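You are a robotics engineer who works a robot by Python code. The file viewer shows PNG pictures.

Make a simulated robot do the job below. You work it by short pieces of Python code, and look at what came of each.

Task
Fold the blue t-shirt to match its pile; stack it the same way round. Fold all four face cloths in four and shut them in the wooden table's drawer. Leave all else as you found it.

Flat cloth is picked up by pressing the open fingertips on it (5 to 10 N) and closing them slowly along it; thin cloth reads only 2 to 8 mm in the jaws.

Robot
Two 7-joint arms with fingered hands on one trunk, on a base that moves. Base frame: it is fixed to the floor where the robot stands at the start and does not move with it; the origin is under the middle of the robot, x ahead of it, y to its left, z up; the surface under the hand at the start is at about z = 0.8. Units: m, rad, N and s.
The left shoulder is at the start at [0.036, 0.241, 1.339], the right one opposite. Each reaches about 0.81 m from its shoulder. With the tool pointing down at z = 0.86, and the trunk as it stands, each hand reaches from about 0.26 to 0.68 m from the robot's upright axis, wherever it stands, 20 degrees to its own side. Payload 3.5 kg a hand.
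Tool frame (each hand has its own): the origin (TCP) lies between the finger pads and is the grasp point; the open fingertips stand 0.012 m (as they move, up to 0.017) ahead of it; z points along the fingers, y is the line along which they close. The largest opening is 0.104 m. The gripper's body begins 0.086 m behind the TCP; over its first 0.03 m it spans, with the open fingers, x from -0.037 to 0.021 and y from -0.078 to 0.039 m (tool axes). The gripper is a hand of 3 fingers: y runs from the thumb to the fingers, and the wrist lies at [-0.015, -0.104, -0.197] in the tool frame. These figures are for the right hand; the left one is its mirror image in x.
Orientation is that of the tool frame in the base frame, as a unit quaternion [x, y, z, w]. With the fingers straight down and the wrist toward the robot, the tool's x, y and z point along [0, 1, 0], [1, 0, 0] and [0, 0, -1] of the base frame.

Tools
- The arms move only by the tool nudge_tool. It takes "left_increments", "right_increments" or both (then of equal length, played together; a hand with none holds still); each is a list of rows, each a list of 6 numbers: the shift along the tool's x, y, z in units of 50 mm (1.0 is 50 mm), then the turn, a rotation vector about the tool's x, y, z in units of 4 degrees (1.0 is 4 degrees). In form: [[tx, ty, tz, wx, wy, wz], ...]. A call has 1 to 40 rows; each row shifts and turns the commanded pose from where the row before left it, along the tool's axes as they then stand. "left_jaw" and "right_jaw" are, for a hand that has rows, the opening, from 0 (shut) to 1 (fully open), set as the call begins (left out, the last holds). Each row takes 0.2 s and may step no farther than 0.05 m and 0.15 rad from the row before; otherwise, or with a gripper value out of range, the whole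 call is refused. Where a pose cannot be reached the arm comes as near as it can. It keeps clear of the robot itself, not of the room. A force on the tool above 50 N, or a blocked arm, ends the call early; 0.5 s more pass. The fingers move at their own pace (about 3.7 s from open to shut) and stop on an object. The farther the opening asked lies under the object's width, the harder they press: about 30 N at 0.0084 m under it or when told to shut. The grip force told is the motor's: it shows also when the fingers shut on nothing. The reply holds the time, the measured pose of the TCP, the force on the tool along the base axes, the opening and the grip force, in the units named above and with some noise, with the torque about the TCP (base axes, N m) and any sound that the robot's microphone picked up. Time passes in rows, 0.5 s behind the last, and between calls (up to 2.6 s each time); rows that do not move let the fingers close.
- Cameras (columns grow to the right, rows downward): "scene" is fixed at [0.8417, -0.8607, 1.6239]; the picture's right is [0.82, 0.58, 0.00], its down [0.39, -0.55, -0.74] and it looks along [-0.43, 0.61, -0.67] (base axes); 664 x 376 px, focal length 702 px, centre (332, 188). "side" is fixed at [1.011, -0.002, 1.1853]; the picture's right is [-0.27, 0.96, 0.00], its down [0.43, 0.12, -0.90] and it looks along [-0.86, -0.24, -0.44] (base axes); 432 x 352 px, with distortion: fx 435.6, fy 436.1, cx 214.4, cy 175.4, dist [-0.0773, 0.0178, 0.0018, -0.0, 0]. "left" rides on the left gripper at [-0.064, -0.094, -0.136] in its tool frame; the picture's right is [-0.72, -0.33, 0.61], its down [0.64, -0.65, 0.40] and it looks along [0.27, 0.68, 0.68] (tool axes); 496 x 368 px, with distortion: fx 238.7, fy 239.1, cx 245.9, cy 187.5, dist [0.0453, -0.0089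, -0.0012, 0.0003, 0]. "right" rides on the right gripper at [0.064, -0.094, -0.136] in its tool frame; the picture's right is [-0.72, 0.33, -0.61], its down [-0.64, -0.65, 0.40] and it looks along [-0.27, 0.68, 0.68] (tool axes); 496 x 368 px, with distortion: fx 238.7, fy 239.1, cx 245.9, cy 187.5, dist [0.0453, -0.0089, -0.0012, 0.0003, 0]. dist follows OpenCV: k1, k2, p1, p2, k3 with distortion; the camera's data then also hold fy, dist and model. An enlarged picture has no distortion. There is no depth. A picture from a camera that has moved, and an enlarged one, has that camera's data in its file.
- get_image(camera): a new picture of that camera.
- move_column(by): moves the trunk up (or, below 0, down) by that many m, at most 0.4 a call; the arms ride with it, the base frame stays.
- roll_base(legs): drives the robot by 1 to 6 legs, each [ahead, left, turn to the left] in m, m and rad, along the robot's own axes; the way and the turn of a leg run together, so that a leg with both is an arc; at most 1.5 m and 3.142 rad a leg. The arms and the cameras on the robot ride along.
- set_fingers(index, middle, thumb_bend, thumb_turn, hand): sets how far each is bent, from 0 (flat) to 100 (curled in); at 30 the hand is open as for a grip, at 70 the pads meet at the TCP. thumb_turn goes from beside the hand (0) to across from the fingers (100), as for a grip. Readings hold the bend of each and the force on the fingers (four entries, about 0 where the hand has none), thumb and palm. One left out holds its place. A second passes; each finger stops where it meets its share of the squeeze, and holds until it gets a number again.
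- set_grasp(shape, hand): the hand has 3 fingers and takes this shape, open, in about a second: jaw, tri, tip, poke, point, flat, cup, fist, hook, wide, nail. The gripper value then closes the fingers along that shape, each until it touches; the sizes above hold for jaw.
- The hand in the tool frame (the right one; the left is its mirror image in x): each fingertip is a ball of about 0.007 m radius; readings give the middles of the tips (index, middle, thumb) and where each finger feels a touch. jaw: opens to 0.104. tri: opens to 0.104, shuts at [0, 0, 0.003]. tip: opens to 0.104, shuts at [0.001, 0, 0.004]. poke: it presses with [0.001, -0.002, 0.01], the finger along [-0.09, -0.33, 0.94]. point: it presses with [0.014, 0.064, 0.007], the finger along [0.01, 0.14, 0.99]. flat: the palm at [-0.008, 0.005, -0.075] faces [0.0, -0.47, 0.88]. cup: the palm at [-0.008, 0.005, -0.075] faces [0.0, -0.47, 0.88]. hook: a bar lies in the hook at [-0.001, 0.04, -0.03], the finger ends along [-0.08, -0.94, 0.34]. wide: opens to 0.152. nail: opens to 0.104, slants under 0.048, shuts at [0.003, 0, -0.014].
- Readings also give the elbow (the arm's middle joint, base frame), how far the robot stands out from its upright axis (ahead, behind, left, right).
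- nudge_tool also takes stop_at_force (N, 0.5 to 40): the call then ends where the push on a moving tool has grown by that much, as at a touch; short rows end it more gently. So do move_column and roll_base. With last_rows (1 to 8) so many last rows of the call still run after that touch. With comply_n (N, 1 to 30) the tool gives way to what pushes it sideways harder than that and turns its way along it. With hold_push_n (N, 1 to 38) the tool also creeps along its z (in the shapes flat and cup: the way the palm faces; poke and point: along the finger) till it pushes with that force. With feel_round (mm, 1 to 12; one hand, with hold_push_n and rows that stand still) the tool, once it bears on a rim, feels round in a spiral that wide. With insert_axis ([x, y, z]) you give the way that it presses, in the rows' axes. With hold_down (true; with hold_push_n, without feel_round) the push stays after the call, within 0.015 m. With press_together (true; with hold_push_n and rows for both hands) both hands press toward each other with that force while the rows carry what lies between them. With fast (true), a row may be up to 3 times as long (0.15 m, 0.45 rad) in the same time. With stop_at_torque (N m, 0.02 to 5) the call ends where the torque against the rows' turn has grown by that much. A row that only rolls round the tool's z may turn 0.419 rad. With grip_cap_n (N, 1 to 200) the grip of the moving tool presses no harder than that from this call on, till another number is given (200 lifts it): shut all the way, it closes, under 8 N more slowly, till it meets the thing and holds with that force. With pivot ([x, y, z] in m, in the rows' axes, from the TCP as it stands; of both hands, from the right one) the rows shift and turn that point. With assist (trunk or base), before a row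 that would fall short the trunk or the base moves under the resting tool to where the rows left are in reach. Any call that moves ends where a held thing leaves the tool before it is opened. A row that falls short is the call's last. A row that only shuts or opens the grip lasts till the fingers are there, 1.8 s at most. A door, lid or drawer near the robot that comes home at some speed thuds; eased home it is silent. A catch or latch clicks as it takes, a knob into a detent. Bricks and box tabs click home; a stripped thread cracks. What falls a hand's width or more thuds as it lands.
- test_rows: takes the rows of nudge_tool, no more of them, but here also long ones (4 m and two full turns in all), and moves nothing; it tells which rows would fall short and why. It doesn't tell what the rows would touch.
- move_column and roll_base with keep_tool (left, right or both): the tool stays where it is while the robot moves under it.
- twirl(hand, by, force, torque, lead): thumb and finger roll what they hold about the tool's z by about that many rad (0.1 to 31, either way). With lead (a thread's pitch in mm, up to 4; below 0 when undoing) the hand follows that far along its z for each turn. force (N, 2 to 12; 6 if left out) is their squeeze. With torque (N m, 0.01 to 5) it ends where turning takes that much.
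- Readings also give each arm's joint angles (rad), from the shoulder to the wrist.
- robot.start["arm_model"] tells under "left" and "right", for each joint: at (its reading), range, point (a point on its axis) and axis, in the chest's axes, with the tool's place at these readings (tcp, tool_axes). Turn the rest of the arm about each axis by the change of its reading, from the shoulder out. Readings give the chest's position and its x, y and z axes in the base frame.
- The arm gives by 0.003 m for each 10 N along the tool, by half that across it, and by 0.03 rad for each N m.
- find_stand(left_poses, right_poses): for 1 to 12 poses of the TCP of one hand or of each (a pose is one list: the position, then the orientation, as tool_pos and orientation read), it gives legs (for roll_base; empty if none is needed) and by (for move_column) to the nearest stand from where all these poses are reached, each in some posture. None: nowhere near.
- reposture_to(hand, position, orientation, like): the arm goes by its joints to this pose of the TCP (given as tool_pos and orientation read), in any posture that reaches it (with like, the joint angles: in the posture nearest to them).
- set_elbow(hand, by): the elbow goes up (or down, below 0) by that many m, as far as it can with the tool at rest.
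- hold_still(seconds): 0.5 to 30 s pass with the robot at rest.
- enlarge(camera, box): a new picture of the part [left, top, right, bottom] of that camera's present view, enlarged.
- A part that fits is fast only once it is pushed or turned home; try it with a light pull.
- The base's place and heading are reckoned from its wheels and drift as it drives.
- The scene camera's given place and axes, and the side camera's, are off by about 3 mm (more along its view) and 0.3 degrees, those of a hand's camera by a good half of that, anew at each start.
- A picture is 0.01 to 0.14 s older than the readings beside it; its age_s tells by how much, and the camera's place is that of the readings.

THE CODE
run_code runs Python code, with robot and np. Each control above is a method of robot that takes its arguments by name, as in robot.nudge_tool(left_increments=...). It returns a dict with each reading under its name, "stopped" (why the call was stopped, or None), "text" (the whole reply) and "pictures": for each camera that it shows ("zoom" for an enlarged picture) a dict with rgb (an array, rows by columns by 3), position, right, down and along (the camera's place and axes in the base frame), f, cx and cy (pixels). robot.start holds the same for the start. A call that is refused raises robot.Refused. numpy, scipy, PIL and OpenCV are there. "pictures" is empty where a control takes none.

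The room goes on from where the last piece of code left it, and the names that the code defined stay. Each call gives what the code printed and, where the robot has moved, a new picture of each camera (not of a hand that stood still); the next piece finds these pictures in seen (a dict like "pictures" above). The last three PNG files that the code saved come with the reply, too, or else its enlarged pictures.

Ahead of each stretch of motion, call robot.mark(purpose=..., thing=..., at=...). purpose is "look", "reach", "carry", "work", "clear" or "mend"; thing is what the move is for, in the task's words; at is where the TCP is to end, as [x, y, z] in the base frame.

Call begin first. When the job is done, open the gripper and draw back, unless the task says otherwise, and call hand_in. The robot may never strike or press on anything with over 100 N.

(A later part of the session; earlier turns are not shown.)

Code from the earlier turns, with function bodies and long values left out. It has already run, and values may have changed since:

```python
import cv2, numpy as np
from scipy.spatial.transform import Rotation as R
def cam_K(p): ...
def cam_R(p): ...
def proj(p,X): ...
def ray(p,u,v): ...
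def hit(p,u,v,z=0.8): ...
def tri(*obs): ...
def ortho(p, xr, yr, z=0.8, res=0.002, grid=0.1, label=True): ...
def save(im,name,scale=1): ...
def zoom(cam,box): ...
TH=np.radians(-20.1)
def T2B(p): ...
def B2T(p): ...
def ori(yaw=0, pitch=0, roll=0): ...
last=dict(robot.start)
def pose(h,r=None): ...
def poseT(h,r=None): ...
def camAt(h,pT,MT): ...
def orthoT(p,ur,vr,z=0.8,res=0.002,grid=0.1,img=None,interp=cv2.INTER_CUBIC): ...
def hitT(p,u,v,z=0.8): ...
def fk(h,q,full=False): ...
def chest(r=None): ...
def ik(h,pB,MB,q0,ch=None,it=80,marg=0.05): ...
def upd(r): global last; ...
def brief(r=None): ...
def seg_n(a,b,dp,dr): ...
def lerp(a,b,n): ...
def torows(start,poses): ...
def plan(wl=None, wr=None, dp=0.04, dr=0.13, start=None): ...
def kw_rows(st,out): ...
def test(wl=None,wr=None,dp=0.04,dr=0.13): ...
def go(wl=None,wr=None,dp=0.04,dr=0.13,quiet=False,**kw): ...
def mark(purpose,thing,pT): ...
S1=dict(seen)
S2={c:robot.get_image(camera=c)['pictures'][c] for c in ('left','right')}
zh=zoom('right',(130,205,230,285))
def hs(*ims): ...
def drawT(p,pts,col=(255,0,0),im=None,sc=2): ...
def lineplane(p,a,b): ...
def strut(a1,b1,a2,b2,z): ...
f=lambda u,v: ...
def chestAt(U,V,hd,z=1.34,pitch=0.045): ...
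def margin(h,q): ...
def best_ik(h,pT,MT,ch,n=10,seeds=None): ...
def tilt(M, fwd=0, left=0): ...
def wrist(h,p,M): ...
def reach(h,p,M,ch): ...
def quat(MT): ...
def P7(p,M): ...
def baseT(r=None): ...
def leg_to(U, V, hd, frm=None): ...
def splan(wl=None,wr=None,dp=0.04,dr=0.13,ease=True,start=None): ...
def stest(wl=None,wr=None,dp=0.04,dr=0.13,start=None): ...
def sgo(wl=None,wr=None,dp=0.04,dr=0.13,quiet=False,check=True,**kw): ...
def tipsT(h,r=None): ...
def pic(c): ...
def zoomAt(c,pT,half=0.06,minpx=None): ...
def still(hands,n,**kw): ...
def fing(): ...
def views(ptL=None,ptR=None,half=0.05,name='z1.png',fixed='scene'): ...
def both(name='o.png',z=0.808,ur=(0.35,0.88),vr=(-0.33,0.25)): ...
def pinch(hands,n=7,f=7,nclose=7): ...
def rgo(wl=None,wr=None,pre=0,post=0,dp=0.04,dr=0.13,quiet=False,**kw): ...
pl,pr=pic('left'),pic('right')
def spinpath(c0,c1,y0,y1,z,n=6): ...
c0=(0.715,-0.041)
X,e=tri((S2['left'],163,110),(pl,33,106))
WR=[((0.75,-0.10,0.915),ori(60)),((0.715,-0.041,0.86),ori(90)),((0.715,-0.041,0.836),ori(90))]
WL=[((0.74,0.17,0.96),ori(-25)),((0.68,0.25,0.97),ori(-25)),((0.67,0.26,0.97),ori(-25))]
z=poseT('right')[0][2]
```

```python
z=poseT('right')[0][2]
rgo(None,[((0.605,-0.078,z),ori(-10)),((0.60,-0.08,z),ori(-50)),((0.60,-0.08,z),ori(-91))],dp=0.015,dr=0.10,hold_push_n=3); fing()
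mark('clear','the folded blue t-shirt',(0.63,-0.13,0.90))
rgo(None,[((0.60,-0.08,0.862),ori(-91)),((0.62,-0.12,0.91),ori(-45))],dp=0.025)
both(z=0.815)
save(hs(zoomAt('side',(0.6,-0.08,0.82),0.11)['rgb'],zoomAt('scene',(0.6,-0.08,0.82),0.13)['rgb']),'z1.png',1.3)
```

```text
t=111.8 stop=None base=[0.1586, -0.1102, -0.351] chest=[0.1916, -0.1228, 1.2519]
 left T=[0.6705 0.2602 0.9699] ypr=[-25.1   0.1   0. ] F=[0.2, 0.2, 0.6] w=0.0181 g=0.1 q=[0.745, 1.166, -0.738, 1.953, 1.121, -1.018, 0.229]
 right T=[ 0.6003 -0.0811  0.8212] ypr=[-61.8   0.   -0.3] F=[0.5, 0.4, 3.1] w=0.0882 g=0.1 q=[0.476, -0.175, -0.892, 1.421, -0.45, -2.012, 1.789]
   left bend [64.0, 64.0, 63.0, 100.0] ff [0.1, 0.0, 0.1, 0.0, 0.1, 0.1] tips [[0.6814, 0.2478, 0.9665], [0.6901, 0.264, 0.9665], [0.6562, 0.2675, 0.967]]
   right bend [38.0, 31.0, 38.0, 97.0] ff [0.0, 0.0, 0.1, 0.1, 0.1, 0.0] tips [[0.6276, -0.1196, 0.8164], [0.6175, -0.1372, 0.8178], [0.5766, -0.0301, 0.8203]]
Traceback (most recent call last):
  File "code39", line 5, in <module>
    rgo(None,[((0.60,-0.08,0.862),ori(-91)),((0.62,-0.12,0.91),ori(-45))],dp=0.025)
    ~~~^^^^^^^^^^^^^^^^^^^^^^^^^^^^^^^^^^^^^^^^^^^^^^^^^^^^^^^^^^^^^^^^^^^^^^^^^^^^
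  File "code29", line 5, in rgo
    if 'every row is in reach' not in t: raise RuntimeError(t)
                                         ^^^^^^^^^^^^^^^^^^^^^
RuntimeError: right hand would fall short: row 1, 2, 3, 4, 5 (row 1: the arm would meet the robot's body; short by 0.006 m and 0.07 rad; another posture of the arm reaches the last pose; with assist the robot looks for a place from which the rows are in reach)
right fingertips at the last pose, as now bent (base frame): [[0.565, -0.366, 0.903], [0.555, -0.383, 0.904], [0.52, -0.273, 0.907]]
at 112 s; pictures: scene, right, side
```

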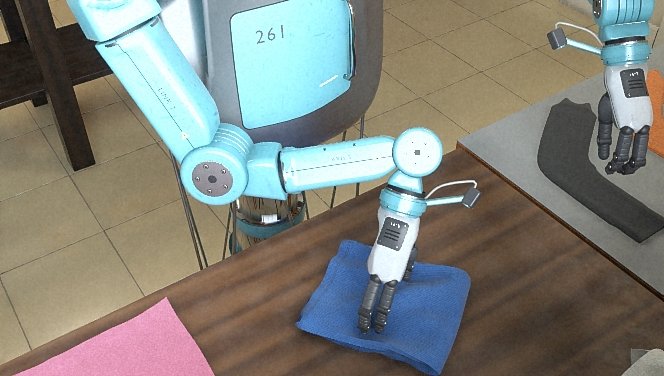

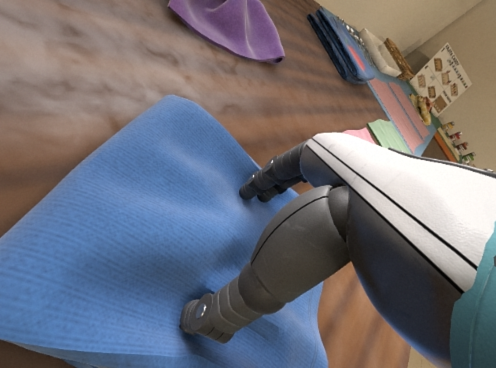

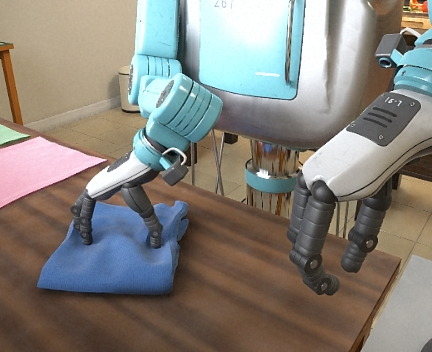

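```python
print(last['text'][:300])
mark('clear','the folded blue t-shirt',(0.66,-0.14,0.90))
rgo(None,[((0.60,-0.082,0.865),ori(-58)),((0.63,-0.12,0.90),ori(-10)),((0.66,-0.14,0.90),ori(40))],dp=0.025,right_jaw=0.9)
both(z=0.818)
save(hs(zoomAt('side',(0.6,-0.08,0.82),0.11)['rgb'],zoomAt('scene',(0.6,-0.08,0.82),0.13)['rgb']),'z1.png',1.3)
```

```text
time: 111.8
left_tool_pos: [0.7191, 0.0139, 0.9699]
left_orientation: [0.925, 0.381, 0.0, -0.001]
left_force: [0.2, 0.2, 0.6]
left_ft_torque: [0.02, 0.04, -0.04]
left_gripper_width: 0.0181
left_grasp_force: 0.1
left_shape: jaw
left_bend: [64.0, 64.0, 63.0, 100.0]
left_finger forces: [0.1, 0.0, 0.1, 
Traceback (most recent call last):
  File "code40", line 4, in <module>
    rgo(None,[((0.60,-0.082,0.865),ori(-58)),((0.63,-0.12,0.90),ori(-10)),((0.66,-0.14,0.90),ori(40))],dp=0.025,right_jaw=0.9)
    ~~~^^^^^^^^^^^^^^^^^^^^^^^^^^^^^^^^^^^^^^^^^^^^^^^^^^^^^^^^^^^^^^^^^^^^^^^^^^^^^^^^^^^^^^^^^^^^^^^^^^^^^^^^^^^^^^^^^^^^^^^
  File "code29", line 5, in rgo
    if 'every row is in reach' not in t: raise RuntimeError(t)
                                         ^^^^^^^^^^^^^^^^^^^^^
RuntimeError: right hand would fall short: row 1, 2 (row 1: the arm would meet the robot's body; short by 0.015 m and 0.017 rad; another posture of the arm reaches the last pose; with assist the robot looks for a place from which the rows are in reach)
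right fingertips at the last pose, as now bent (base frame): [[0.614, -0.338, 0.893], [0.63, -0.349, 0.894], [0.518, -0.374, 0.897]]
at 112 s; pictures: scene, side
```

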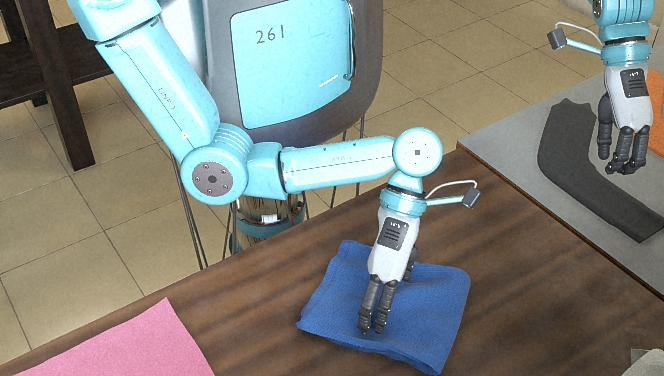

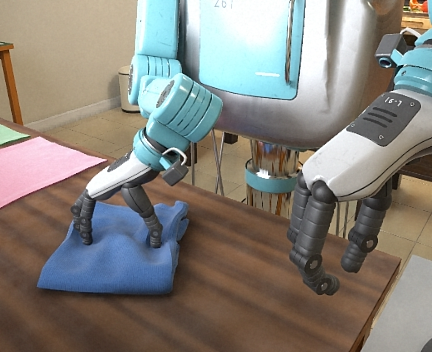

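```python
M0=poseT('right')[1]
for fw in (6,10,14):
    WR=[((0.602,-0.082,0.845),tilt(ori(-60),fw)),((0.61,-0.09,0.875),tilt(ori(-50),fw+4)),((0.63,-0.12,0.90),tilt(ori(-10),5)),((0.66,-0.14,0.90),ori(40))]
    if stest(None,WR,dp=0.025): break
else: raise SystemExit
rgo(None,WR,dp=0.025)
both(z=0.818)
save(hs(zoomAt('side',(0.6,-0.08,0.82),0.11)['rgb'],zoomAt('scene',(0.6,-0.08,0.82),0.13)['rgb']),'z1.png',1.3)
```

```text
15 rows: ["right hand would fall short: row 1 (row 1: the arm would meet the robot's body; short by 0.009 m and 0.035 rad; another posture of the arm reaches the last pose; with assist the robot looks for a place from which the rows are in reach)"]
16 rows: ['every row is in reach']
t=118.7 stop=None base=[0.1586, -0.1101, -0.351] chest=[0.1915, -0.1226, 1.2522]
 left T=[0.6705 0.2603 0.9699] ypr=[-25.1   0.1   0. ] F=[0.2, -0.1, 0.5] w=0.0181 g=0.0 q=[0.745, 1.166, -0.738, 1.953, 1.121, -1.018, 0.229]
 right T=[ 0.6589 -0.1403  0.8982] ypr=[39.9  0.   0. ] F=[-0.3, 0.3, -0.2] w=0.1030 g=0.0 q=[0.775, 0.593, -0.965, 1.89, 0.702, -1.161, 0.323]
at 119 s; pictures: scene, right, side, o.png, z1.png
```

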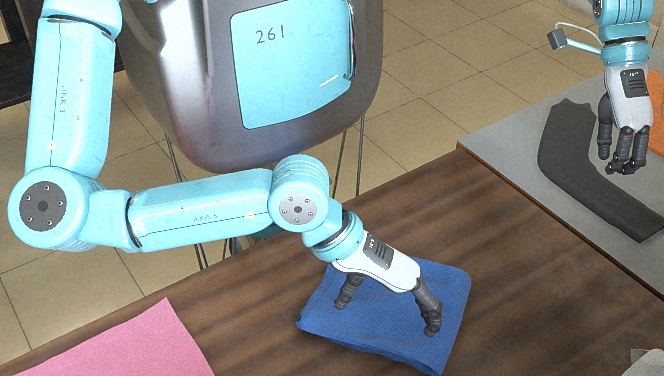

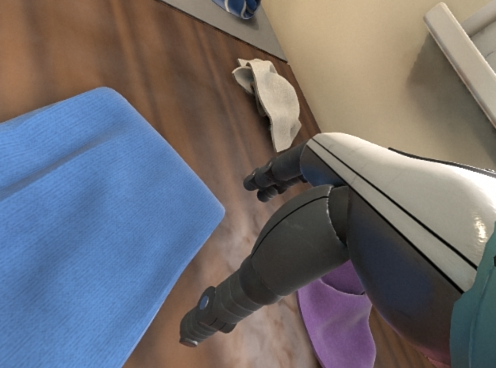

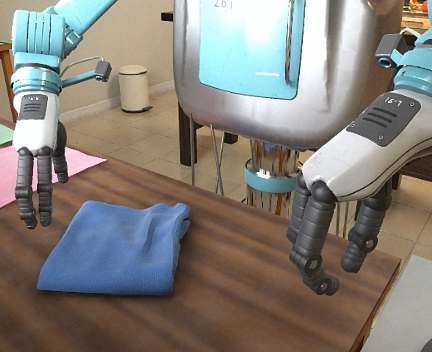

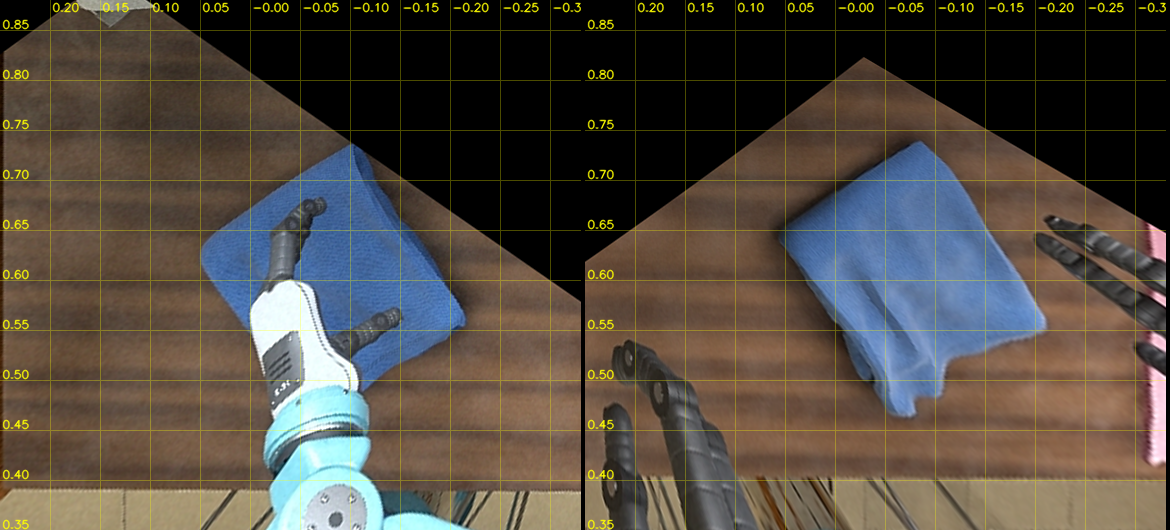

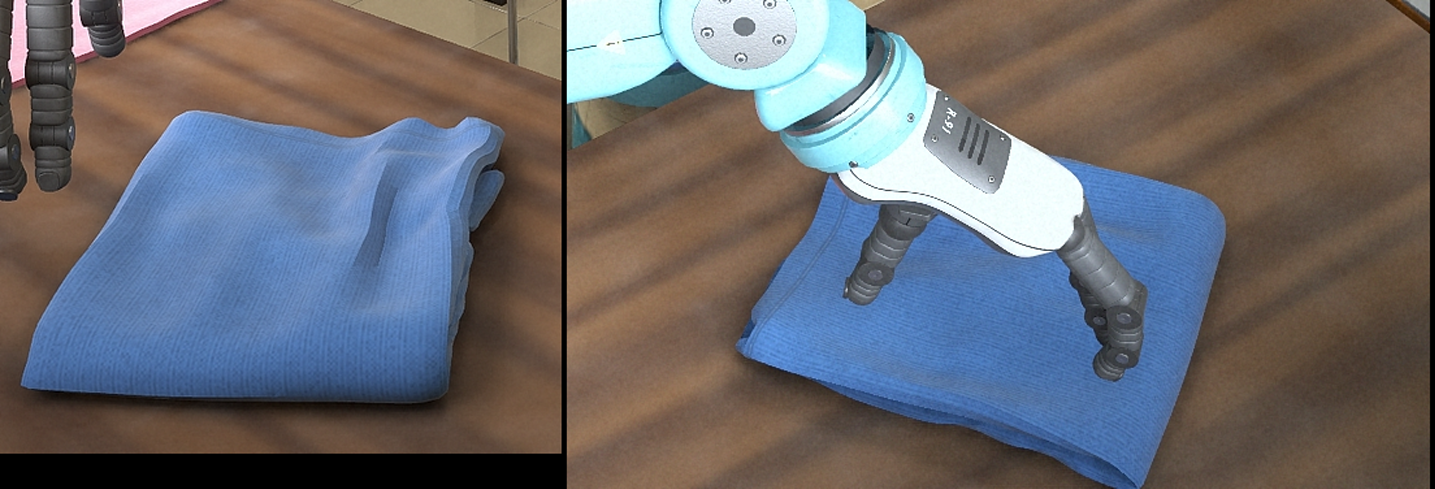

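```python
pr=pic('right'); s2=pic('side'); s1=pic('scene')
save(orthoT(pr,(0.55,0.8),(-0.16,0.12),z=0.812,res=0.0005,grid=0.05),'o0.png')
A=hitT(pr,110,87,0.815); Bq=hitT(pr,225,211,0.812); print(A,Bq)
c=np.array([0.690,-0.022]); ya=32.0
fw=np.array([np.cos(np.radians(ya)),np.sin(np.radians(ya))]); lf=np.array([-fw[1],fw[0]])
gl=c+0.056*lf-0.012*fw; gr=c-0.056*lf-0.012*fw; print(gl,gr)
mark('reach','the fold of the blue t-shirt',(gr[0],gr[1],0.85))
WL=[((0.66,0.12,0.92),ori(-5,-3)),((gl[0],gl[1],0.862),ori(ya-22,-8))]
WR=[((0.69,-0.10,0.89),ori(48,-4)),((gr[0],gr[1],0.862),ori(ya+22,-8))]
rgo(WL,WR,dp=0.025,post=3,left_jaw=0.33,right_jaw=0.33); fing()
pl,pr=pic('left'),pic('right')
def markO(im,ur,vr,res,pts,col=(255,0,0)):
    for p in pts: cv2.circle(im,(int(round((vr[1]-p[1])/res)),int(round((ur[1]-p[0])/res))),max(2,int(0.007/res)),col,1)
    return im
ur,vr=(0.58,0.8),(-0.14,0.1); tp=list(tipsT('left'))+list(tipsT('right'))
save(hs(*[markO(orthoT(p,ur,vr,z=0.812,res=0.0005,grid=0.05),ur,vr,0.0005,tp) for p in (pl,pr,pic('side'))]),'o.png')
```

```text
[0.63288252 0.0538372  0.815     ] [ 0.72697845 -0.10128546  0.812     ]
[0.65014794 0.01913166] [ 0.7094989  -0.07584972]
t=121.6 stop=None base=[0.1586, -0.1101, -0.351] chest=[0.1916, -0.1228, 1.252]
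 left T=[0.6507 0.0189 0.8627] ypr=[10.   7.9  0. ] F=[0.5, -0.8, 0.3] w=0.0357 g=0.1 q=[0.749, 0.307, -1.045, 1.77, 0.243, -1.651, 1.204]
 right T=[ 0.7093 -0.0756  0.8623] ypr=[53.8  8.1  0.1] F=[-0.7, 0.2, 0.6] w=0.0343 g=0.0 q=[0.974, 0.264, -1.072, 1.332, 0.901, -1.14, -0.079]
   left bend [57.0, 57.0, 56.0, 100.0] ff [0.0, 0.1, 0.1, 0.1, 0.1, 0.0] tips [[0.6745, 0.0169, 0.8552], [0.6732, 0.0344, 0.8564], [0.6253, 0.0146, 0.8635]]
   right bend [57.0, 57.0, 57.0, 100.0] ff [0.0, 0.0, 0.0, 0.1, 0.0, 0.1] tips [[0.7179, -0.0531, 0.8548], [0.7318, -0.0639, 0.8548], [0.6952, -0.0951, 0.8619]]
at 122 s; pictures: scene, right, left, side, o0.png, o.png
```

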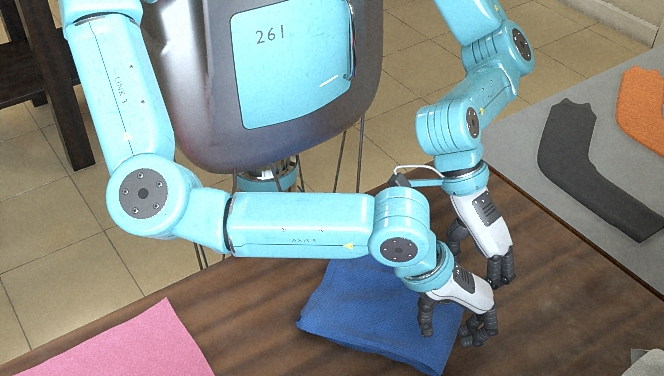

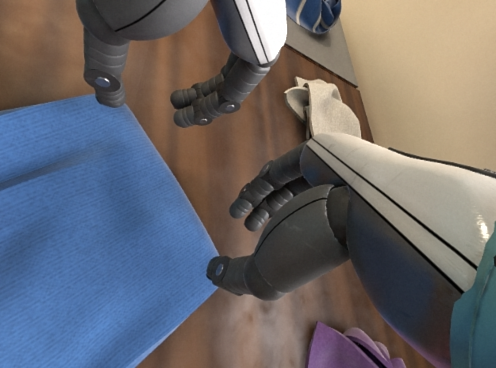

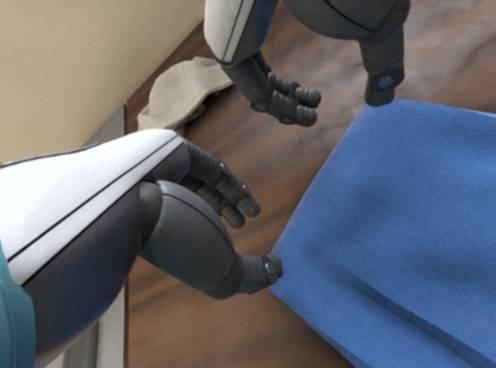

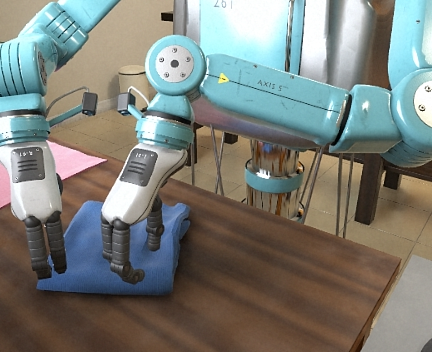

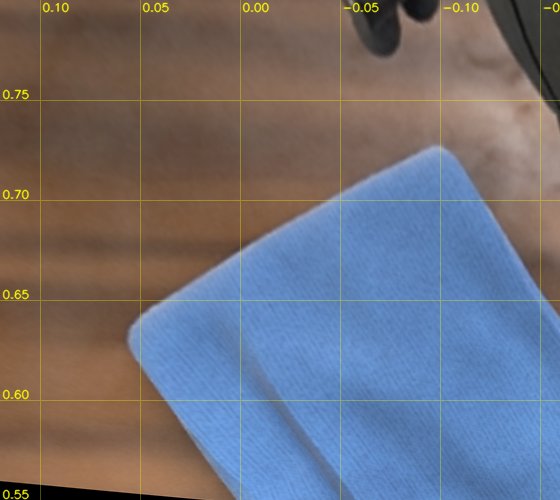

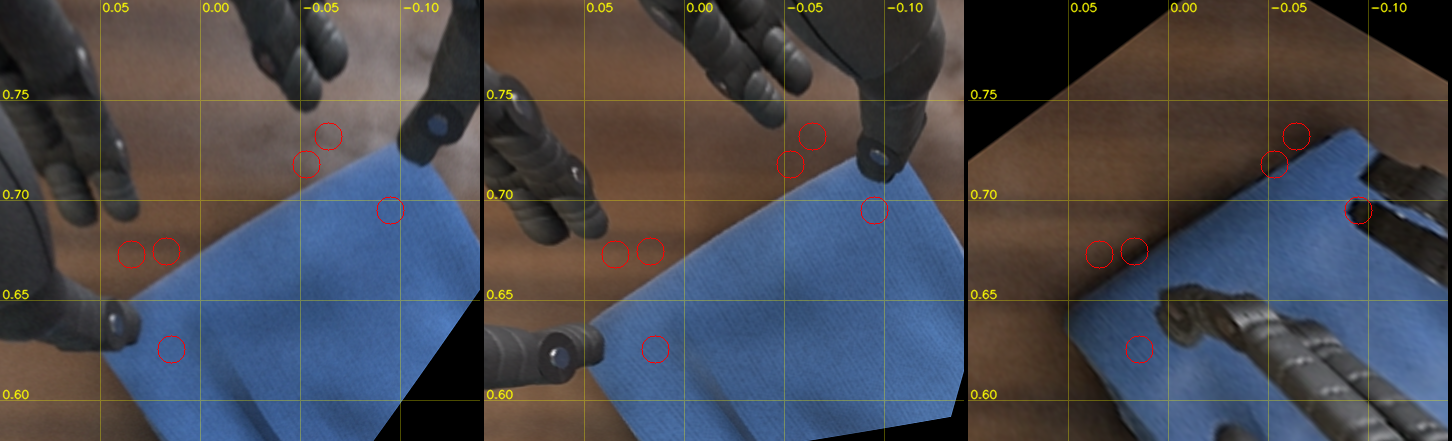

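```python
gl2=gl+0.003*lf-0.002*fw; gr2=gr+0.003*lf-0.002*fw
sgo([((gl2[0],gl2[1],0.822),None)],[((gr2[0],gr2[1],0.822),None)],dp=0.015)
mark('work','pinch the fold of the blue t-shirt',(gr2[0],gr2[1],0.815))
pinch(('left','right'),n=9,nclose=8); views(fixed='side')
```

```text
t=122.6 stop=None base=[0.1586, -0.1101, -0.351] chest=[0.1916, -0.1227, 1.252]
 left T=[0.6476 0.0211 0.822 ] ypr=[10.   7.8 -0. ] F=[0.1, 0.0, 0.5] w=0.0357 g=0.0 q=[0.693, 0.309, -1.073, 1.691, 0.19, -1.541, 1.216]
 right T=[ 0.707  -0.0743  0.8215] ypr=[53.8  8.1  0.1] F=[-0.3, -0.1, 0.6] w=0.0344 g=0.1 q=[0.939, 0.241, -1.117, 1.234, 0.895, -1.033, -0.115]
press z {'left': np.float64(0.8147), 'right': np.float64(0.815)}
t=128.5 stop=None base=[0.1586, -0.1101, -0.351] chest=[0.1906, -0.1224, 1.2522]
 left T=[0.6463 0.0191 0.8154] ypr=[10.   7.9 -0.3] F=[1.3, -2.2, 7.4] w=0.0000 g=29.5 q=[0.682, 0.302, -1.077, 1.672, 0.182, -1.518, 1.22]
 right T=[ 0.7053 -0.0741  0.8147] ypr=[53.9  8.1  0.1] F=[-1.1, 2.3, 7.3] w=0.0000 g=29.9 q=[0.929, 0.234, -1.119, 1.215, 0.892, -1.018, -0.126]
   left bend [71.0, 71.0, 64.0, 100.0] ff [0.1, 0.1, 0.1, 0.1, 0.0, 0.0] tips [[0.6478, 0.0128, 0.8115], [0.645, 0.0296, 0.8111], [0.6307, 0.0154, 0.8145]]
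   right bend [71.0, 72.0, 63.0, 100.0] ff [0.0, 0.0, 0.0, 0.0, 0.1, 0.0] tips [[0.6995, -0.0718, 0.8122], [0.7148, -0.0819, 0.811], [0.6956, -0.0876, 0.8145]]
at 129 s; pictures: scene, right, left, side, z1.png
```

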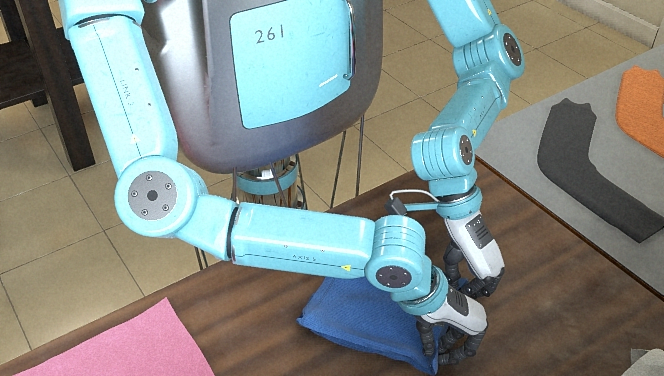

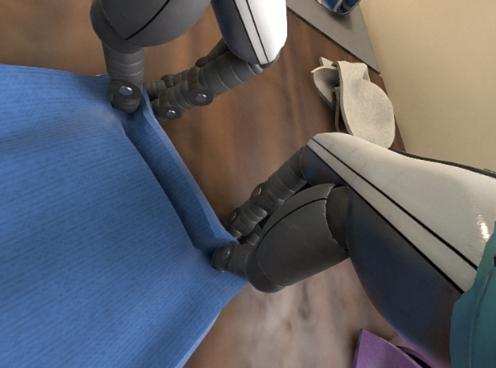

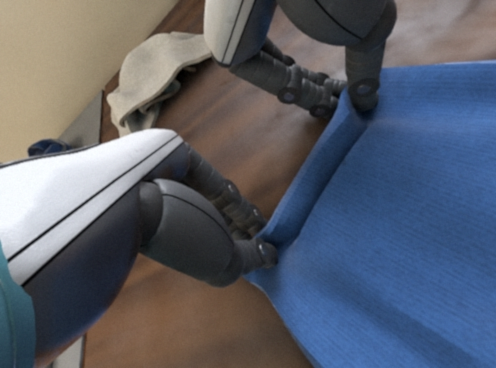

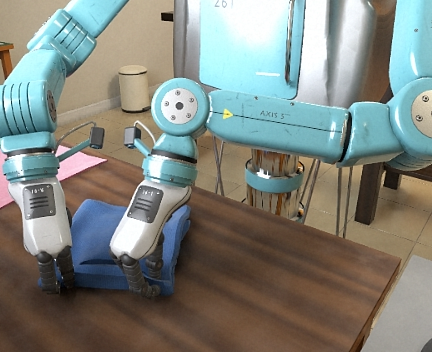

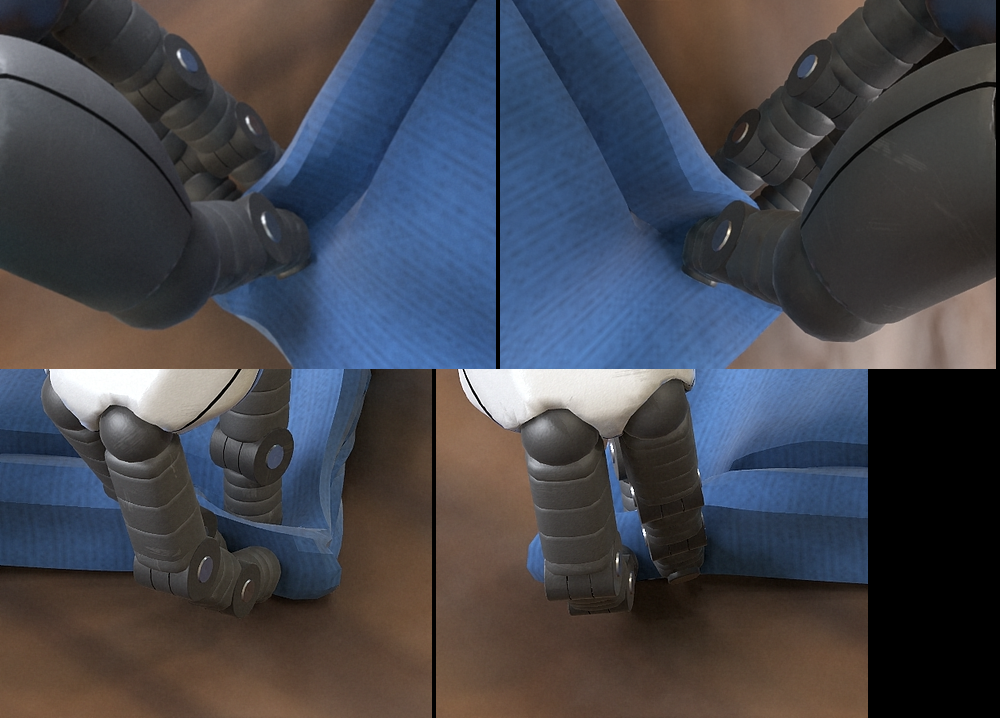

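```python
def pair(cu,cv,z,ya,pitch,half=0.0555,toe=22):
    f=np.array([np.cos(np.radians(ya)),np.sin(np.radians(ya))]); l=np.array([-f[1],f[0]])
    a=np.array([cu,cv])+half*l; b=np.array([cu,cv])-half*l
    Rz=R.from_euler('z',ya,degrees=True).as_matrix()
    return ((a[0],a[1],z),Rz@tilt(ori(-toe),pitch)),((b[0],b[1],z),Rz@tilt(ori(toe),pitch))
def pairs(L,**k):
    P=[pair(*x,**k) for x in L]; return [p[0] for p in P],[p[1] for p in P]
print(np.linalg.norm(poseT('left')[0]-poseT('right')[0]))
mark('carry','the folded blue t-shirt to its pile',(0.63,-0.06,1.09))
WL,WR=pairs([(0.670,-0.031,0.86,32,-6),(0.645,-0.046,0.94,32,0),(0.61,-0.066,1.02,28,10),(0.63,-0.06,1.085,0,30)])
if stest(WL,WR,dp=0.025):
    sgo(WL,WR,dp=0.025); fing()
    save(hs(zoomAt('side',(0.63,-0.06,0.96),0.16)['rgb'],zoomAt('scene',(0.63,-0.06,0.96),0.16)['rgb']),'z1.png',1.3)
print('handle',hitT(zh,(1030-620)/620*496,120/460*368,0.72),hitT(zh,(793-620)/620*496,385/460*368,0.72))
```

```text
0.11031269192617864
14 rows: ['every row is in reach']
t=131.8 stop=None base=[0.1586, -0.1101, -0.351] chest=[0.1915, -0.1225, 1.2526]
 left T=[ 0.6295 -0.0044  1.0808] ypr=[-24.8 -27.3  12.2] F=[-3.1, -2.4, -1.8] w=0.0000 g=29.9 q=[1.78, 0.497, -1.866, 2.424, 0.33, -1.569, 1.621]
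 right T=[ 0.63   -0.1168  1.0816] ypr=[ 25.2 -27.6 -12.2] F=[2.7, 1.0, -1.0] w=0.0000 g=29.6 q=[0.853, 0.482, -0.993, 2.47, 0.044, -1.672, 0.752]
   left bend [70.0, 71.0, 65.0, 100.0] ff [0.1, 0.1, 0.0, 0.0, 0.0, 0.1] tips [[0.6311, -0.0107, 1.0773], [0.6357, 0.005, 1.0792], [0.6184, -0.0006, 1.0714]]
   right bend [71.0, 71.0, 64.0, 100.0] ff [0.1, 0.0, 0.1, 0.1, 0.0, 0.0] tips [[0.6294, -0.1106, 1.0782], [0.6366, -0.1276, 1.0792], [0.619, -0.1232, 1.0713]]
handle [ 0.35002786 -0.68676423  0.72      ] [ 0.34926351 -0.51396521  0.72      ]
at 132 s; pictures: scene, right, left, side, z1.png
```

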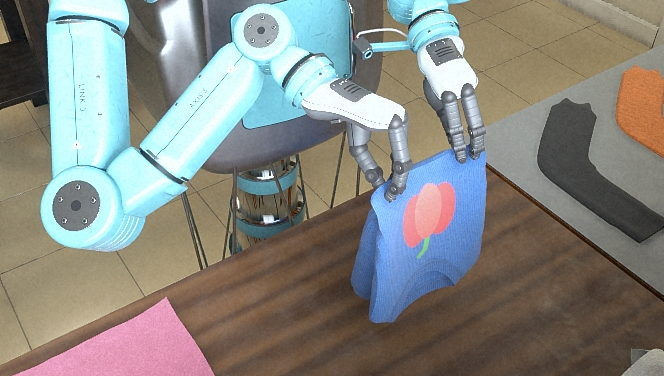

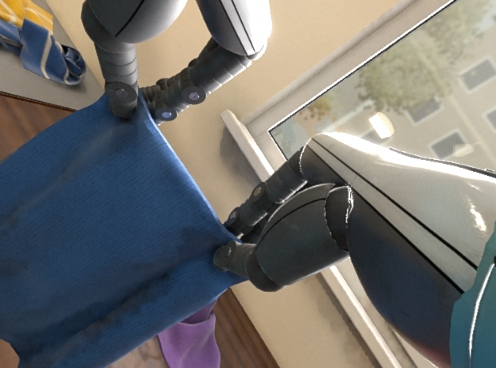

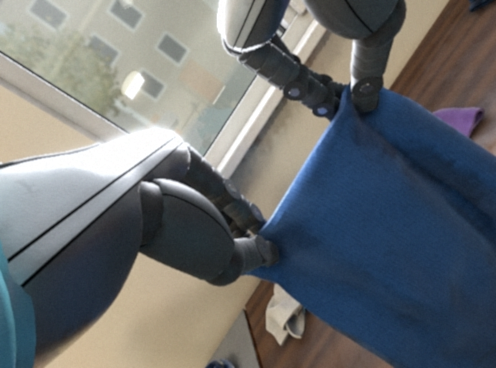

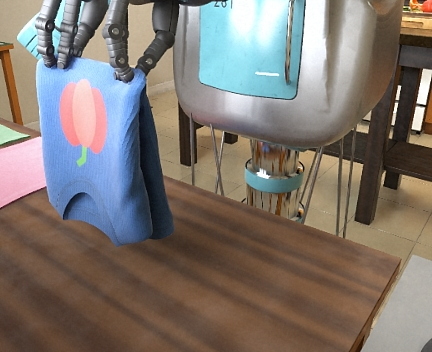

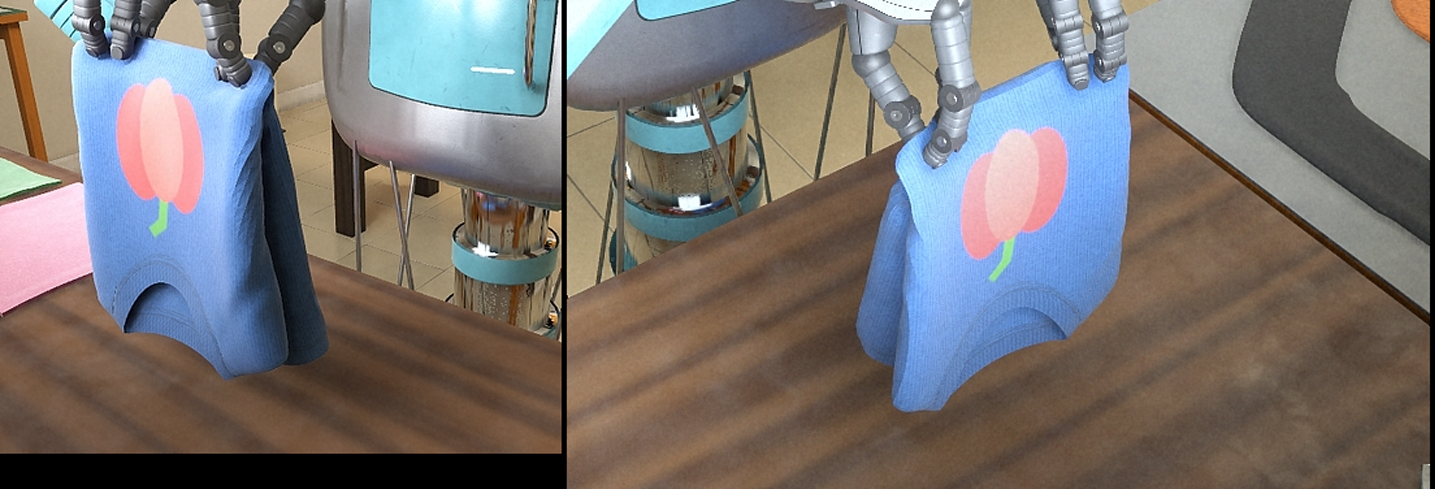

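```python
s1=pic('scene'); s2=pic('side')
print('collar tip L',[np.round(x,3) for x in (lambda r:(B2T(r[0]),r[1]))(tri((s1,455,287),(s2,113,246)))])
print('collar tip R',[np.round(x,3) for x in (lambda r:(B2T(r[0]),r[1]))(tri((s1,392,323),(s2,62,220)))])
pl,pr=pic('left'),pic('right')
for U in (0.57,0.59,0.61,0.63):
    r_=ray(s2,172,233); o=s2['position']; t=(U-B2T(o)[0])/B2T(r_)[0]; a=B2T(o+t*r_)
    r_=ray(s1,357,293); o=s1['position']; t=(U-B2T(o)[0])/B2T(r_)[0]; b=B2T(o+t*r_)
    print('hem L (side)',a.round(3),' hem R (scene)',b.round(3))
# handle from the earlier right-hand picture
p=S1['right']; im=cv2.resize(p['rgb'][230:368,140:330],None,fx=5,fy=5,interpolation=cv2.INTER_CUBIC); save(im,'z1.png')
```

```text
collar tip L [array([ 0.663, -0.017,  0.868]), array([0., 0.])]
collar tip R [array([ 0.66 , -0.126,  0.864]), array([0., 0.])]
hem L (side) [ 0.57  -0.002  0.843]  hem R (scene) [ 0.57  -0.117  0.831]
hem L (side) [0.59  0.016 0.861]  hem R (scene) [ 0.59  -0.132  0.862]
hem L (side) [0.61  0.034 0.879]  hem R (scene) [ 0.61  -0.148  0.893]
hem L (side) [0.63  0.052 0.897]  hem R (scene) [ 0.63  -0.163  0.923]
at 133 s; pictures: z1.png
```

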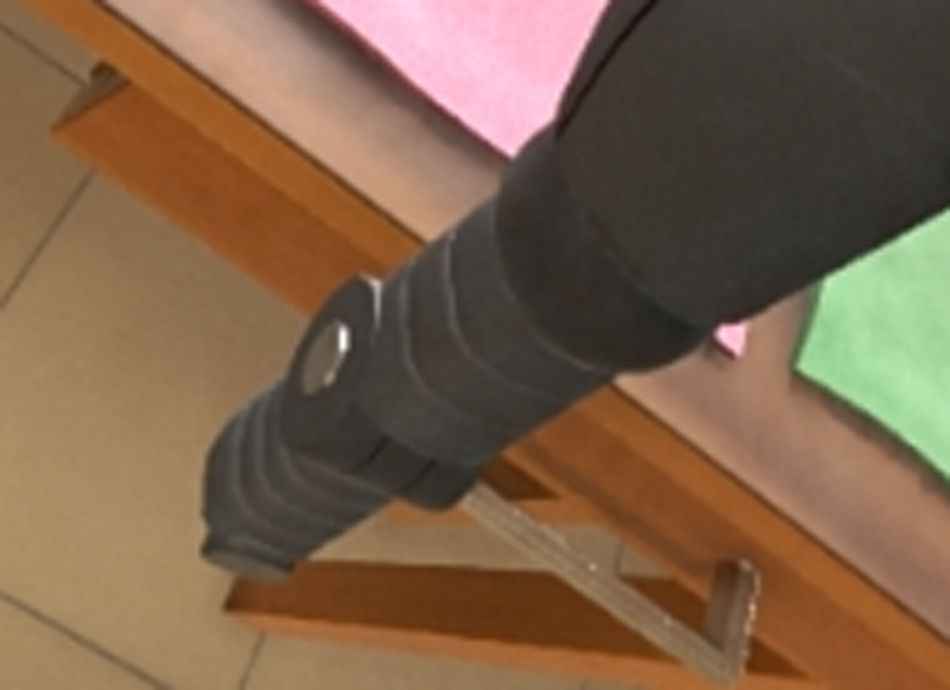

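```python
X,e=tri((S1['right'],140+728/5,230+668/5),(zh,(1028-620)/620*496,124/460*368)); print('handle right end',B2T(X).round(3),e)
HZ=X[2]
print('handle left end',hitT(zh,(795-620)/620*496,377/460*368,HZ).round(3))
def atU(p,u,v,U):
    r_=B2T(ray(p,u,v)); o=B2T(p['position']); return o+(U-o[0])/r_[0]*r_
for U in (0.385,0.395,0.405):
    print(U,'post foot',atU(S1['right'],140+735/5,230+568/5,U).round(3),'front lower-left',atU(S1['right'],140+52/5,230+130/5,U).round(3))
print('leg foot',hitT(S1['right'],140+225/5,230+608/5,0).round(3),hitT(S1['right'],140+243/5,230+572/5,0).round(3))
def chestM(U,V,hd,z):
    pitch=0.0455+(1.341-z)*0.54; x=0.018+(1.341-z)*0.165
    Mz=R.from_euler('z',TH+np.radians(hd)).as_matrix()
    return T2B([U,V,0])+Mz@np.array([x,0,z]), Mz@R.from_euler('y',pitch).as_matrix()
for st_ in [(0.175,-0.65,-5,1.25),(0.175,-0.65,-8,1.19),(0.175,-0.65,-5,1.19),(0.15,-0.745,0,1.19)]:
    ch=chestM(*st_); print(st_)
    for k in [(0.98,-0.745,1.05,0,50),(0.98,-0.745,1.05,0,62),(0.97,-0.745,1.02,0,62),(0.90,-0.745,0.96,0,55),(0.80,-0.745,0.86,0,40)]:
        a,b=pair(*k); print('  ',k,round(reach('left',*a,ch),3),round(reach('right',*b,ch),3),wrist('left',*a).round(3))
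```

```text
handle right end [ 0.348 -0.689  0.716] [0.0020315997896573827, 0.002031599789657336]
handle left end [ 0.35  -0.518  0.716]
0.385 post foot [ 0.385 -0.71   0.692] front lower-left [ 0.385 -0.397  0.665]
0.395 post foot [ 0.395 -0.735  0.665] front lower-left [ 0.395 -0.402  0.637]
0.405 post foot [ 0.405 -0.76   0.639] front lower-left [ 0.405 -0.406  0.609]
leg foot [ 0.393 -0.841  0.   ] [ 0.42  -0.843  0.   ]
(0.175, -0.65, -5, 1.25)
   (0.98, -0.745, 1.05, 0, 50) 0.584 0.582 [ 0.77  -0.636  1.107]
   (0.98, -0.745, 1.05, 0, 62) 0.59 0.588 [ 0.763 -0.636  1.062]
   (0.97, -0.745, 1.02, 0, 62) 0.592 0.589 [ 0.753 -0.636  1.032]
   (0.9, -0.745, 0.96, 0, 55) 0.55 0.542 [ 0.686 -0.636  0.998]
   (0.8, -0.745, 0.86, 0, 40) 0.512 0.496 [ 0.603 -0.636  0.953]
(0.175, -0.65, -8, 1.19)
   (0.98, -0.745, 1.05, 0, 50) 0.55 0.574 [ 0.77  -0.636  1.107]
   (0.98, -0.745, 1.05, 0, 62) 0.552 0.575 [ 0.763 -0.636  1.062]
   (0.97, -0.745, 1.02, 0, 62) 0.551 0.573 [ 0.753 -0.636  1.032]
   (0.9, -0.745, 0.96, 0, 55) 0.505 0.52 [ 0.686 -0.636  0.998]
   (0.8, -0.745, 0.86, 0, 40) 0.461 0.466 [ 0.603 -0.636  0.953]
(0.175, -0.65, -5, 1.19)
   (0.98, -0.745, 1.05, 0, 50) 0.563 0.561 [ 0.77  -0.636  1.107]
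   (0.98, -0.745, 1.05, 0, 62) 0.565 0.562 [ 0.763 -0.636  1.062]
   (0.97, -0.745, 1.02, 0, 62) 0.563 0.56 [ 0.753 -0.636  1.032]
   (0.9, -0.745, 0.96, 0, 55) 0.517 0.508 [ 0.686 -0.636  0.998]
   (0.8, -0.745, 0.86, 0, 40) 0.472 0.454 [ 0.603 -0.636  0.953]
(0.15, -0.745, 0, 1.19)
   (0.98, -0.745, 1.05, 0, 50) 0.579 0.579 [ 0.77  -0.636  1.107]
   (0.98, -0.745, 1.05, 0, 62) 0.58 0.58 [ 0.763 -0.636  1.062]
   (0.97, -0.745, 1.02, 0, 62) 0.577 0.577 [ 0.753 -0.636  1.032]
   (0.9, -0.745, 0.96, 0, 55) 0.526 0.526 [ 0.686 -0.636  0.998]
   (0.8, -0.745, 0.86, 0, 40) 0.475 0.475 [ 0.603 -0.636  0.953]
at 133 s; pictures: none, as the robot has not moved
```

```python
mark('carry','the folded blue t-shirt to its pile',(0.60,-0.45,1.08))
r=upd(robot.roll_base(legs=[leg_to(0.155,-0.43,0)])); brief(); print(baseT())
pl,pr=pic('left'),pic('right')
zp3=zoomAt('left',(0.88,-0.745,0.82),0.15)
save(hs(orthoT(zp3,(0.72,1.08),(-0.94,-0.58),z=0.83,res=0.0006,grid=0.05),cv2.resize(zp3['rgb'],None,fx=1.5,fy=1.5)),'o.png')
```

```text
t=135.9 stop=None base=[0.0008, -0.4576, -0.357] chest=[0.0321, -0.467, 1.2525]
 left T=[ 0.5985 -0.3836  1.0805] ypr=[-25.3 -27.4  12.5] F=[-3.0, -2.6, -0.7] w=0.0000 g=30.2 q=[1.78, 0.501, -1.868, 2.426, 0.325, -1.566, 1.614]
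 right T=[ 0.5987 -0.4962  1.0811] ypr=[ 25.1 -27.5 -12.3] F=[2.9, 1.5, -0.8] w=0.0000 g=30.0 q=[0.853, 0.483, -0.993, 2.47, 0.045, -1.67, 0.75]
(np.float64(0.15800995164405368), np.float64(-0.4294546020028704), np.float64(-0.3545932861703855))
at 137 s; pictures: scene, right, left, side, o.png
```

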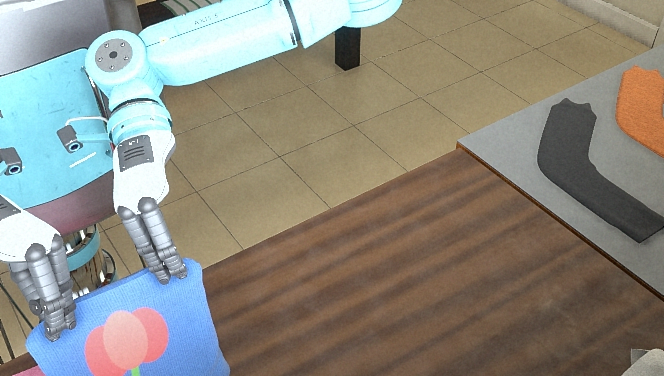

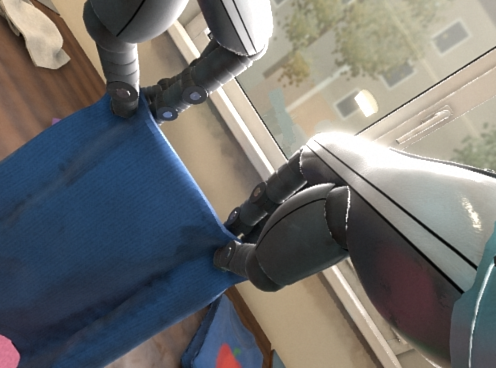

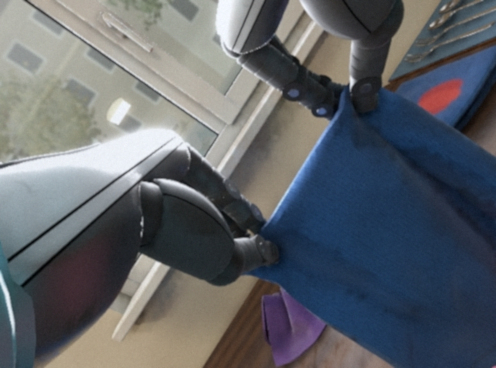

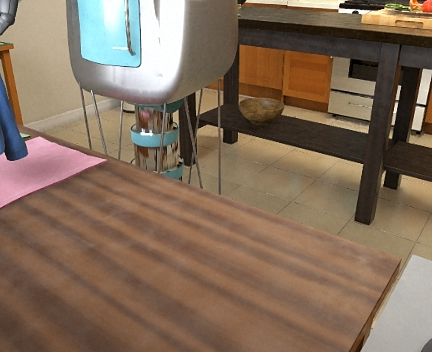

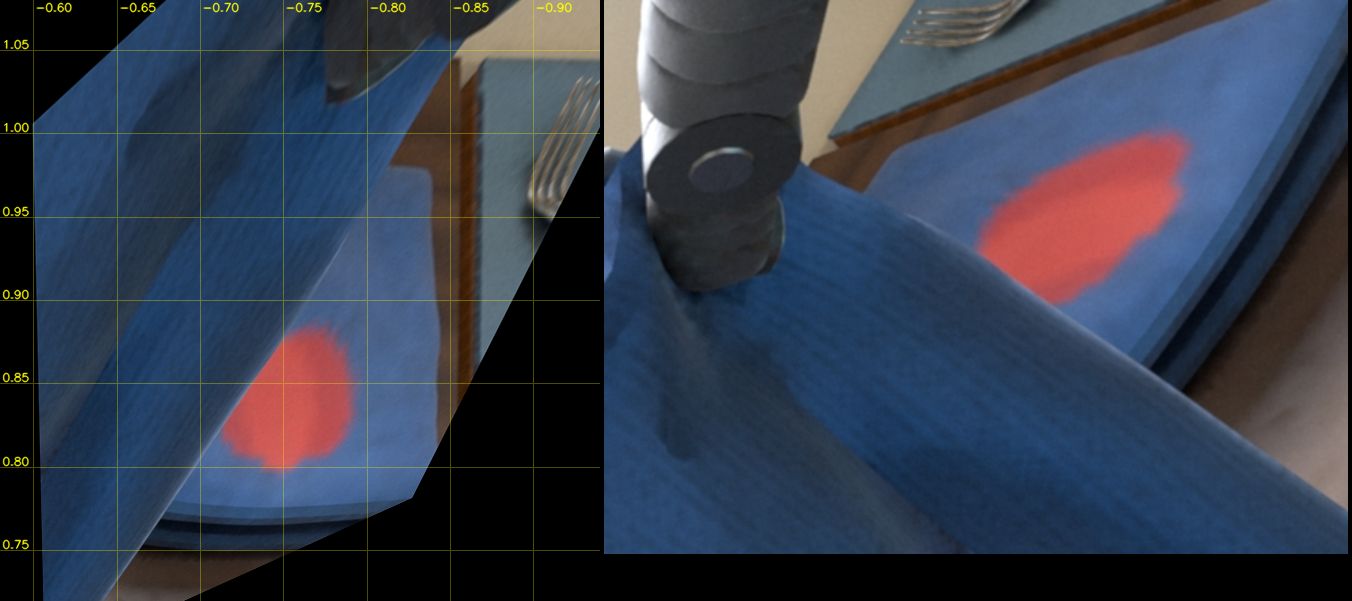

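```python
mark('carry','the folded blue t-shirt to its pile',(0.98,-0.743,1.06))
r=upd(robot.roll_base(legs=[leg_to(0.170,-0.69,-3)])); brief(); print(baseT())
WL,WR=pairs([(0.72,-0.735,1.11,0,42),(0.82,-0.743,1.13,0,52)],half=0.055)
sgo(WL,WR,dp=0.03)
r=upd(robot.move_column(by=-0.06)); brief(); print(r['chest axes'])
for U in (0.99,0.98,0.97):
    WL,WR=pairs([(0.90,-0.743,1.07,0,56),(U,-0.743,1.065,0,58),(U-0.005,-0.743,1.03,0,58),(0.90,-0.743,0.965,0,55),(0.83,-0.743,0.90,0,48),(0.795,-0.743,0.865,0,42)],half=0.055)
    print(U,stest(WL,WR,dp=0.03))
```

```text
t=138.9 stop=None base=[-0.0757, -0.7051, -0.396] chest=[-0.0466, -0.7189, 1.2525]
 left T=[ 0.6126 -0.6655  1.0807] ypr=[-28.1 -27.4  12.5] F=[-3.0, -1.9, -2.1] w=0.0000 g=30.3 q=[1.78, 0.499, -1.868, 2.424, 0.325, -1.566, 1.614]
 right T=[ 0.6077 -0.7773  1.0809] ypr=[ 22.6 -27.6 -12.3] F=[2.8, 1.1, -0.7] w=0.0000 g=30.1 q=[0.853, 0.482, -0.995, 2.47, 0.044, -1.672, 0.75]
(np.float64(0.17122501576874838), np.float64(-0.6881703960321105), np.float64(-2.589128687180598))
t=141.8 stop=None base=[-0.0759, -0.7056, -0.396] chest=[-0.0464, -0.7188, 1.2517]
 left T=[ 0.8202 -0.6873  1.1304] ypr=[-33.4 -47.   25.5] F=[-3.6, -1.7, -2.8] w=0.0000 g=30.2 q=[1.758, 0.375, -1.918, 1.723, -0.049, -1.148, 1.602]
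 right T=[ 0.8201 -0.7982  1.1303] ypr=[ 32.9 -46.7 -25.4] F=[3.3, 0.0, -1.3] w=0.0000 g=30.2 q=[0.998, 0.449, -0.911, 1.777, -0.101, -0.85, 0.684]
t=143.3 stop=None base=[-0.076, -0.7055, -0.396] chest=[-0.0324, -0.7246, 1.1933]
 left T=[ 0.8195 -0.6867  1.0713] ypr=[-33.3 -46.9  25.5] F=[-3.2, -1.3, -2.8] w=0.0000 g=30.2 q=[1.014, 0.281, -0.937, 1.794, -0.281, -1.056, 0.707]
 right T=[ 0.819  -0.7977  1.0713] ypr=[ 33.  -46.9 -25.5] F=[3.6, 0.2, -1.2] w=0.0000 g=30.3 q=[0.792, 0.234, -0.569, 1.85, -0.066, -0.864, 0.251]
[[0.913, -0.3842, -0.1372], [0.3879, 0.9217, 0.0], [0.1265, -0.0532, 0.9905]]
19 rows: ['every row is in reach']
0.99 True
18 rows: ['every row is in reach']
0.98 True
17 rows: ['every row is in reach']
0.97 True
at 144 s; pictures: scene, right, left, side
```

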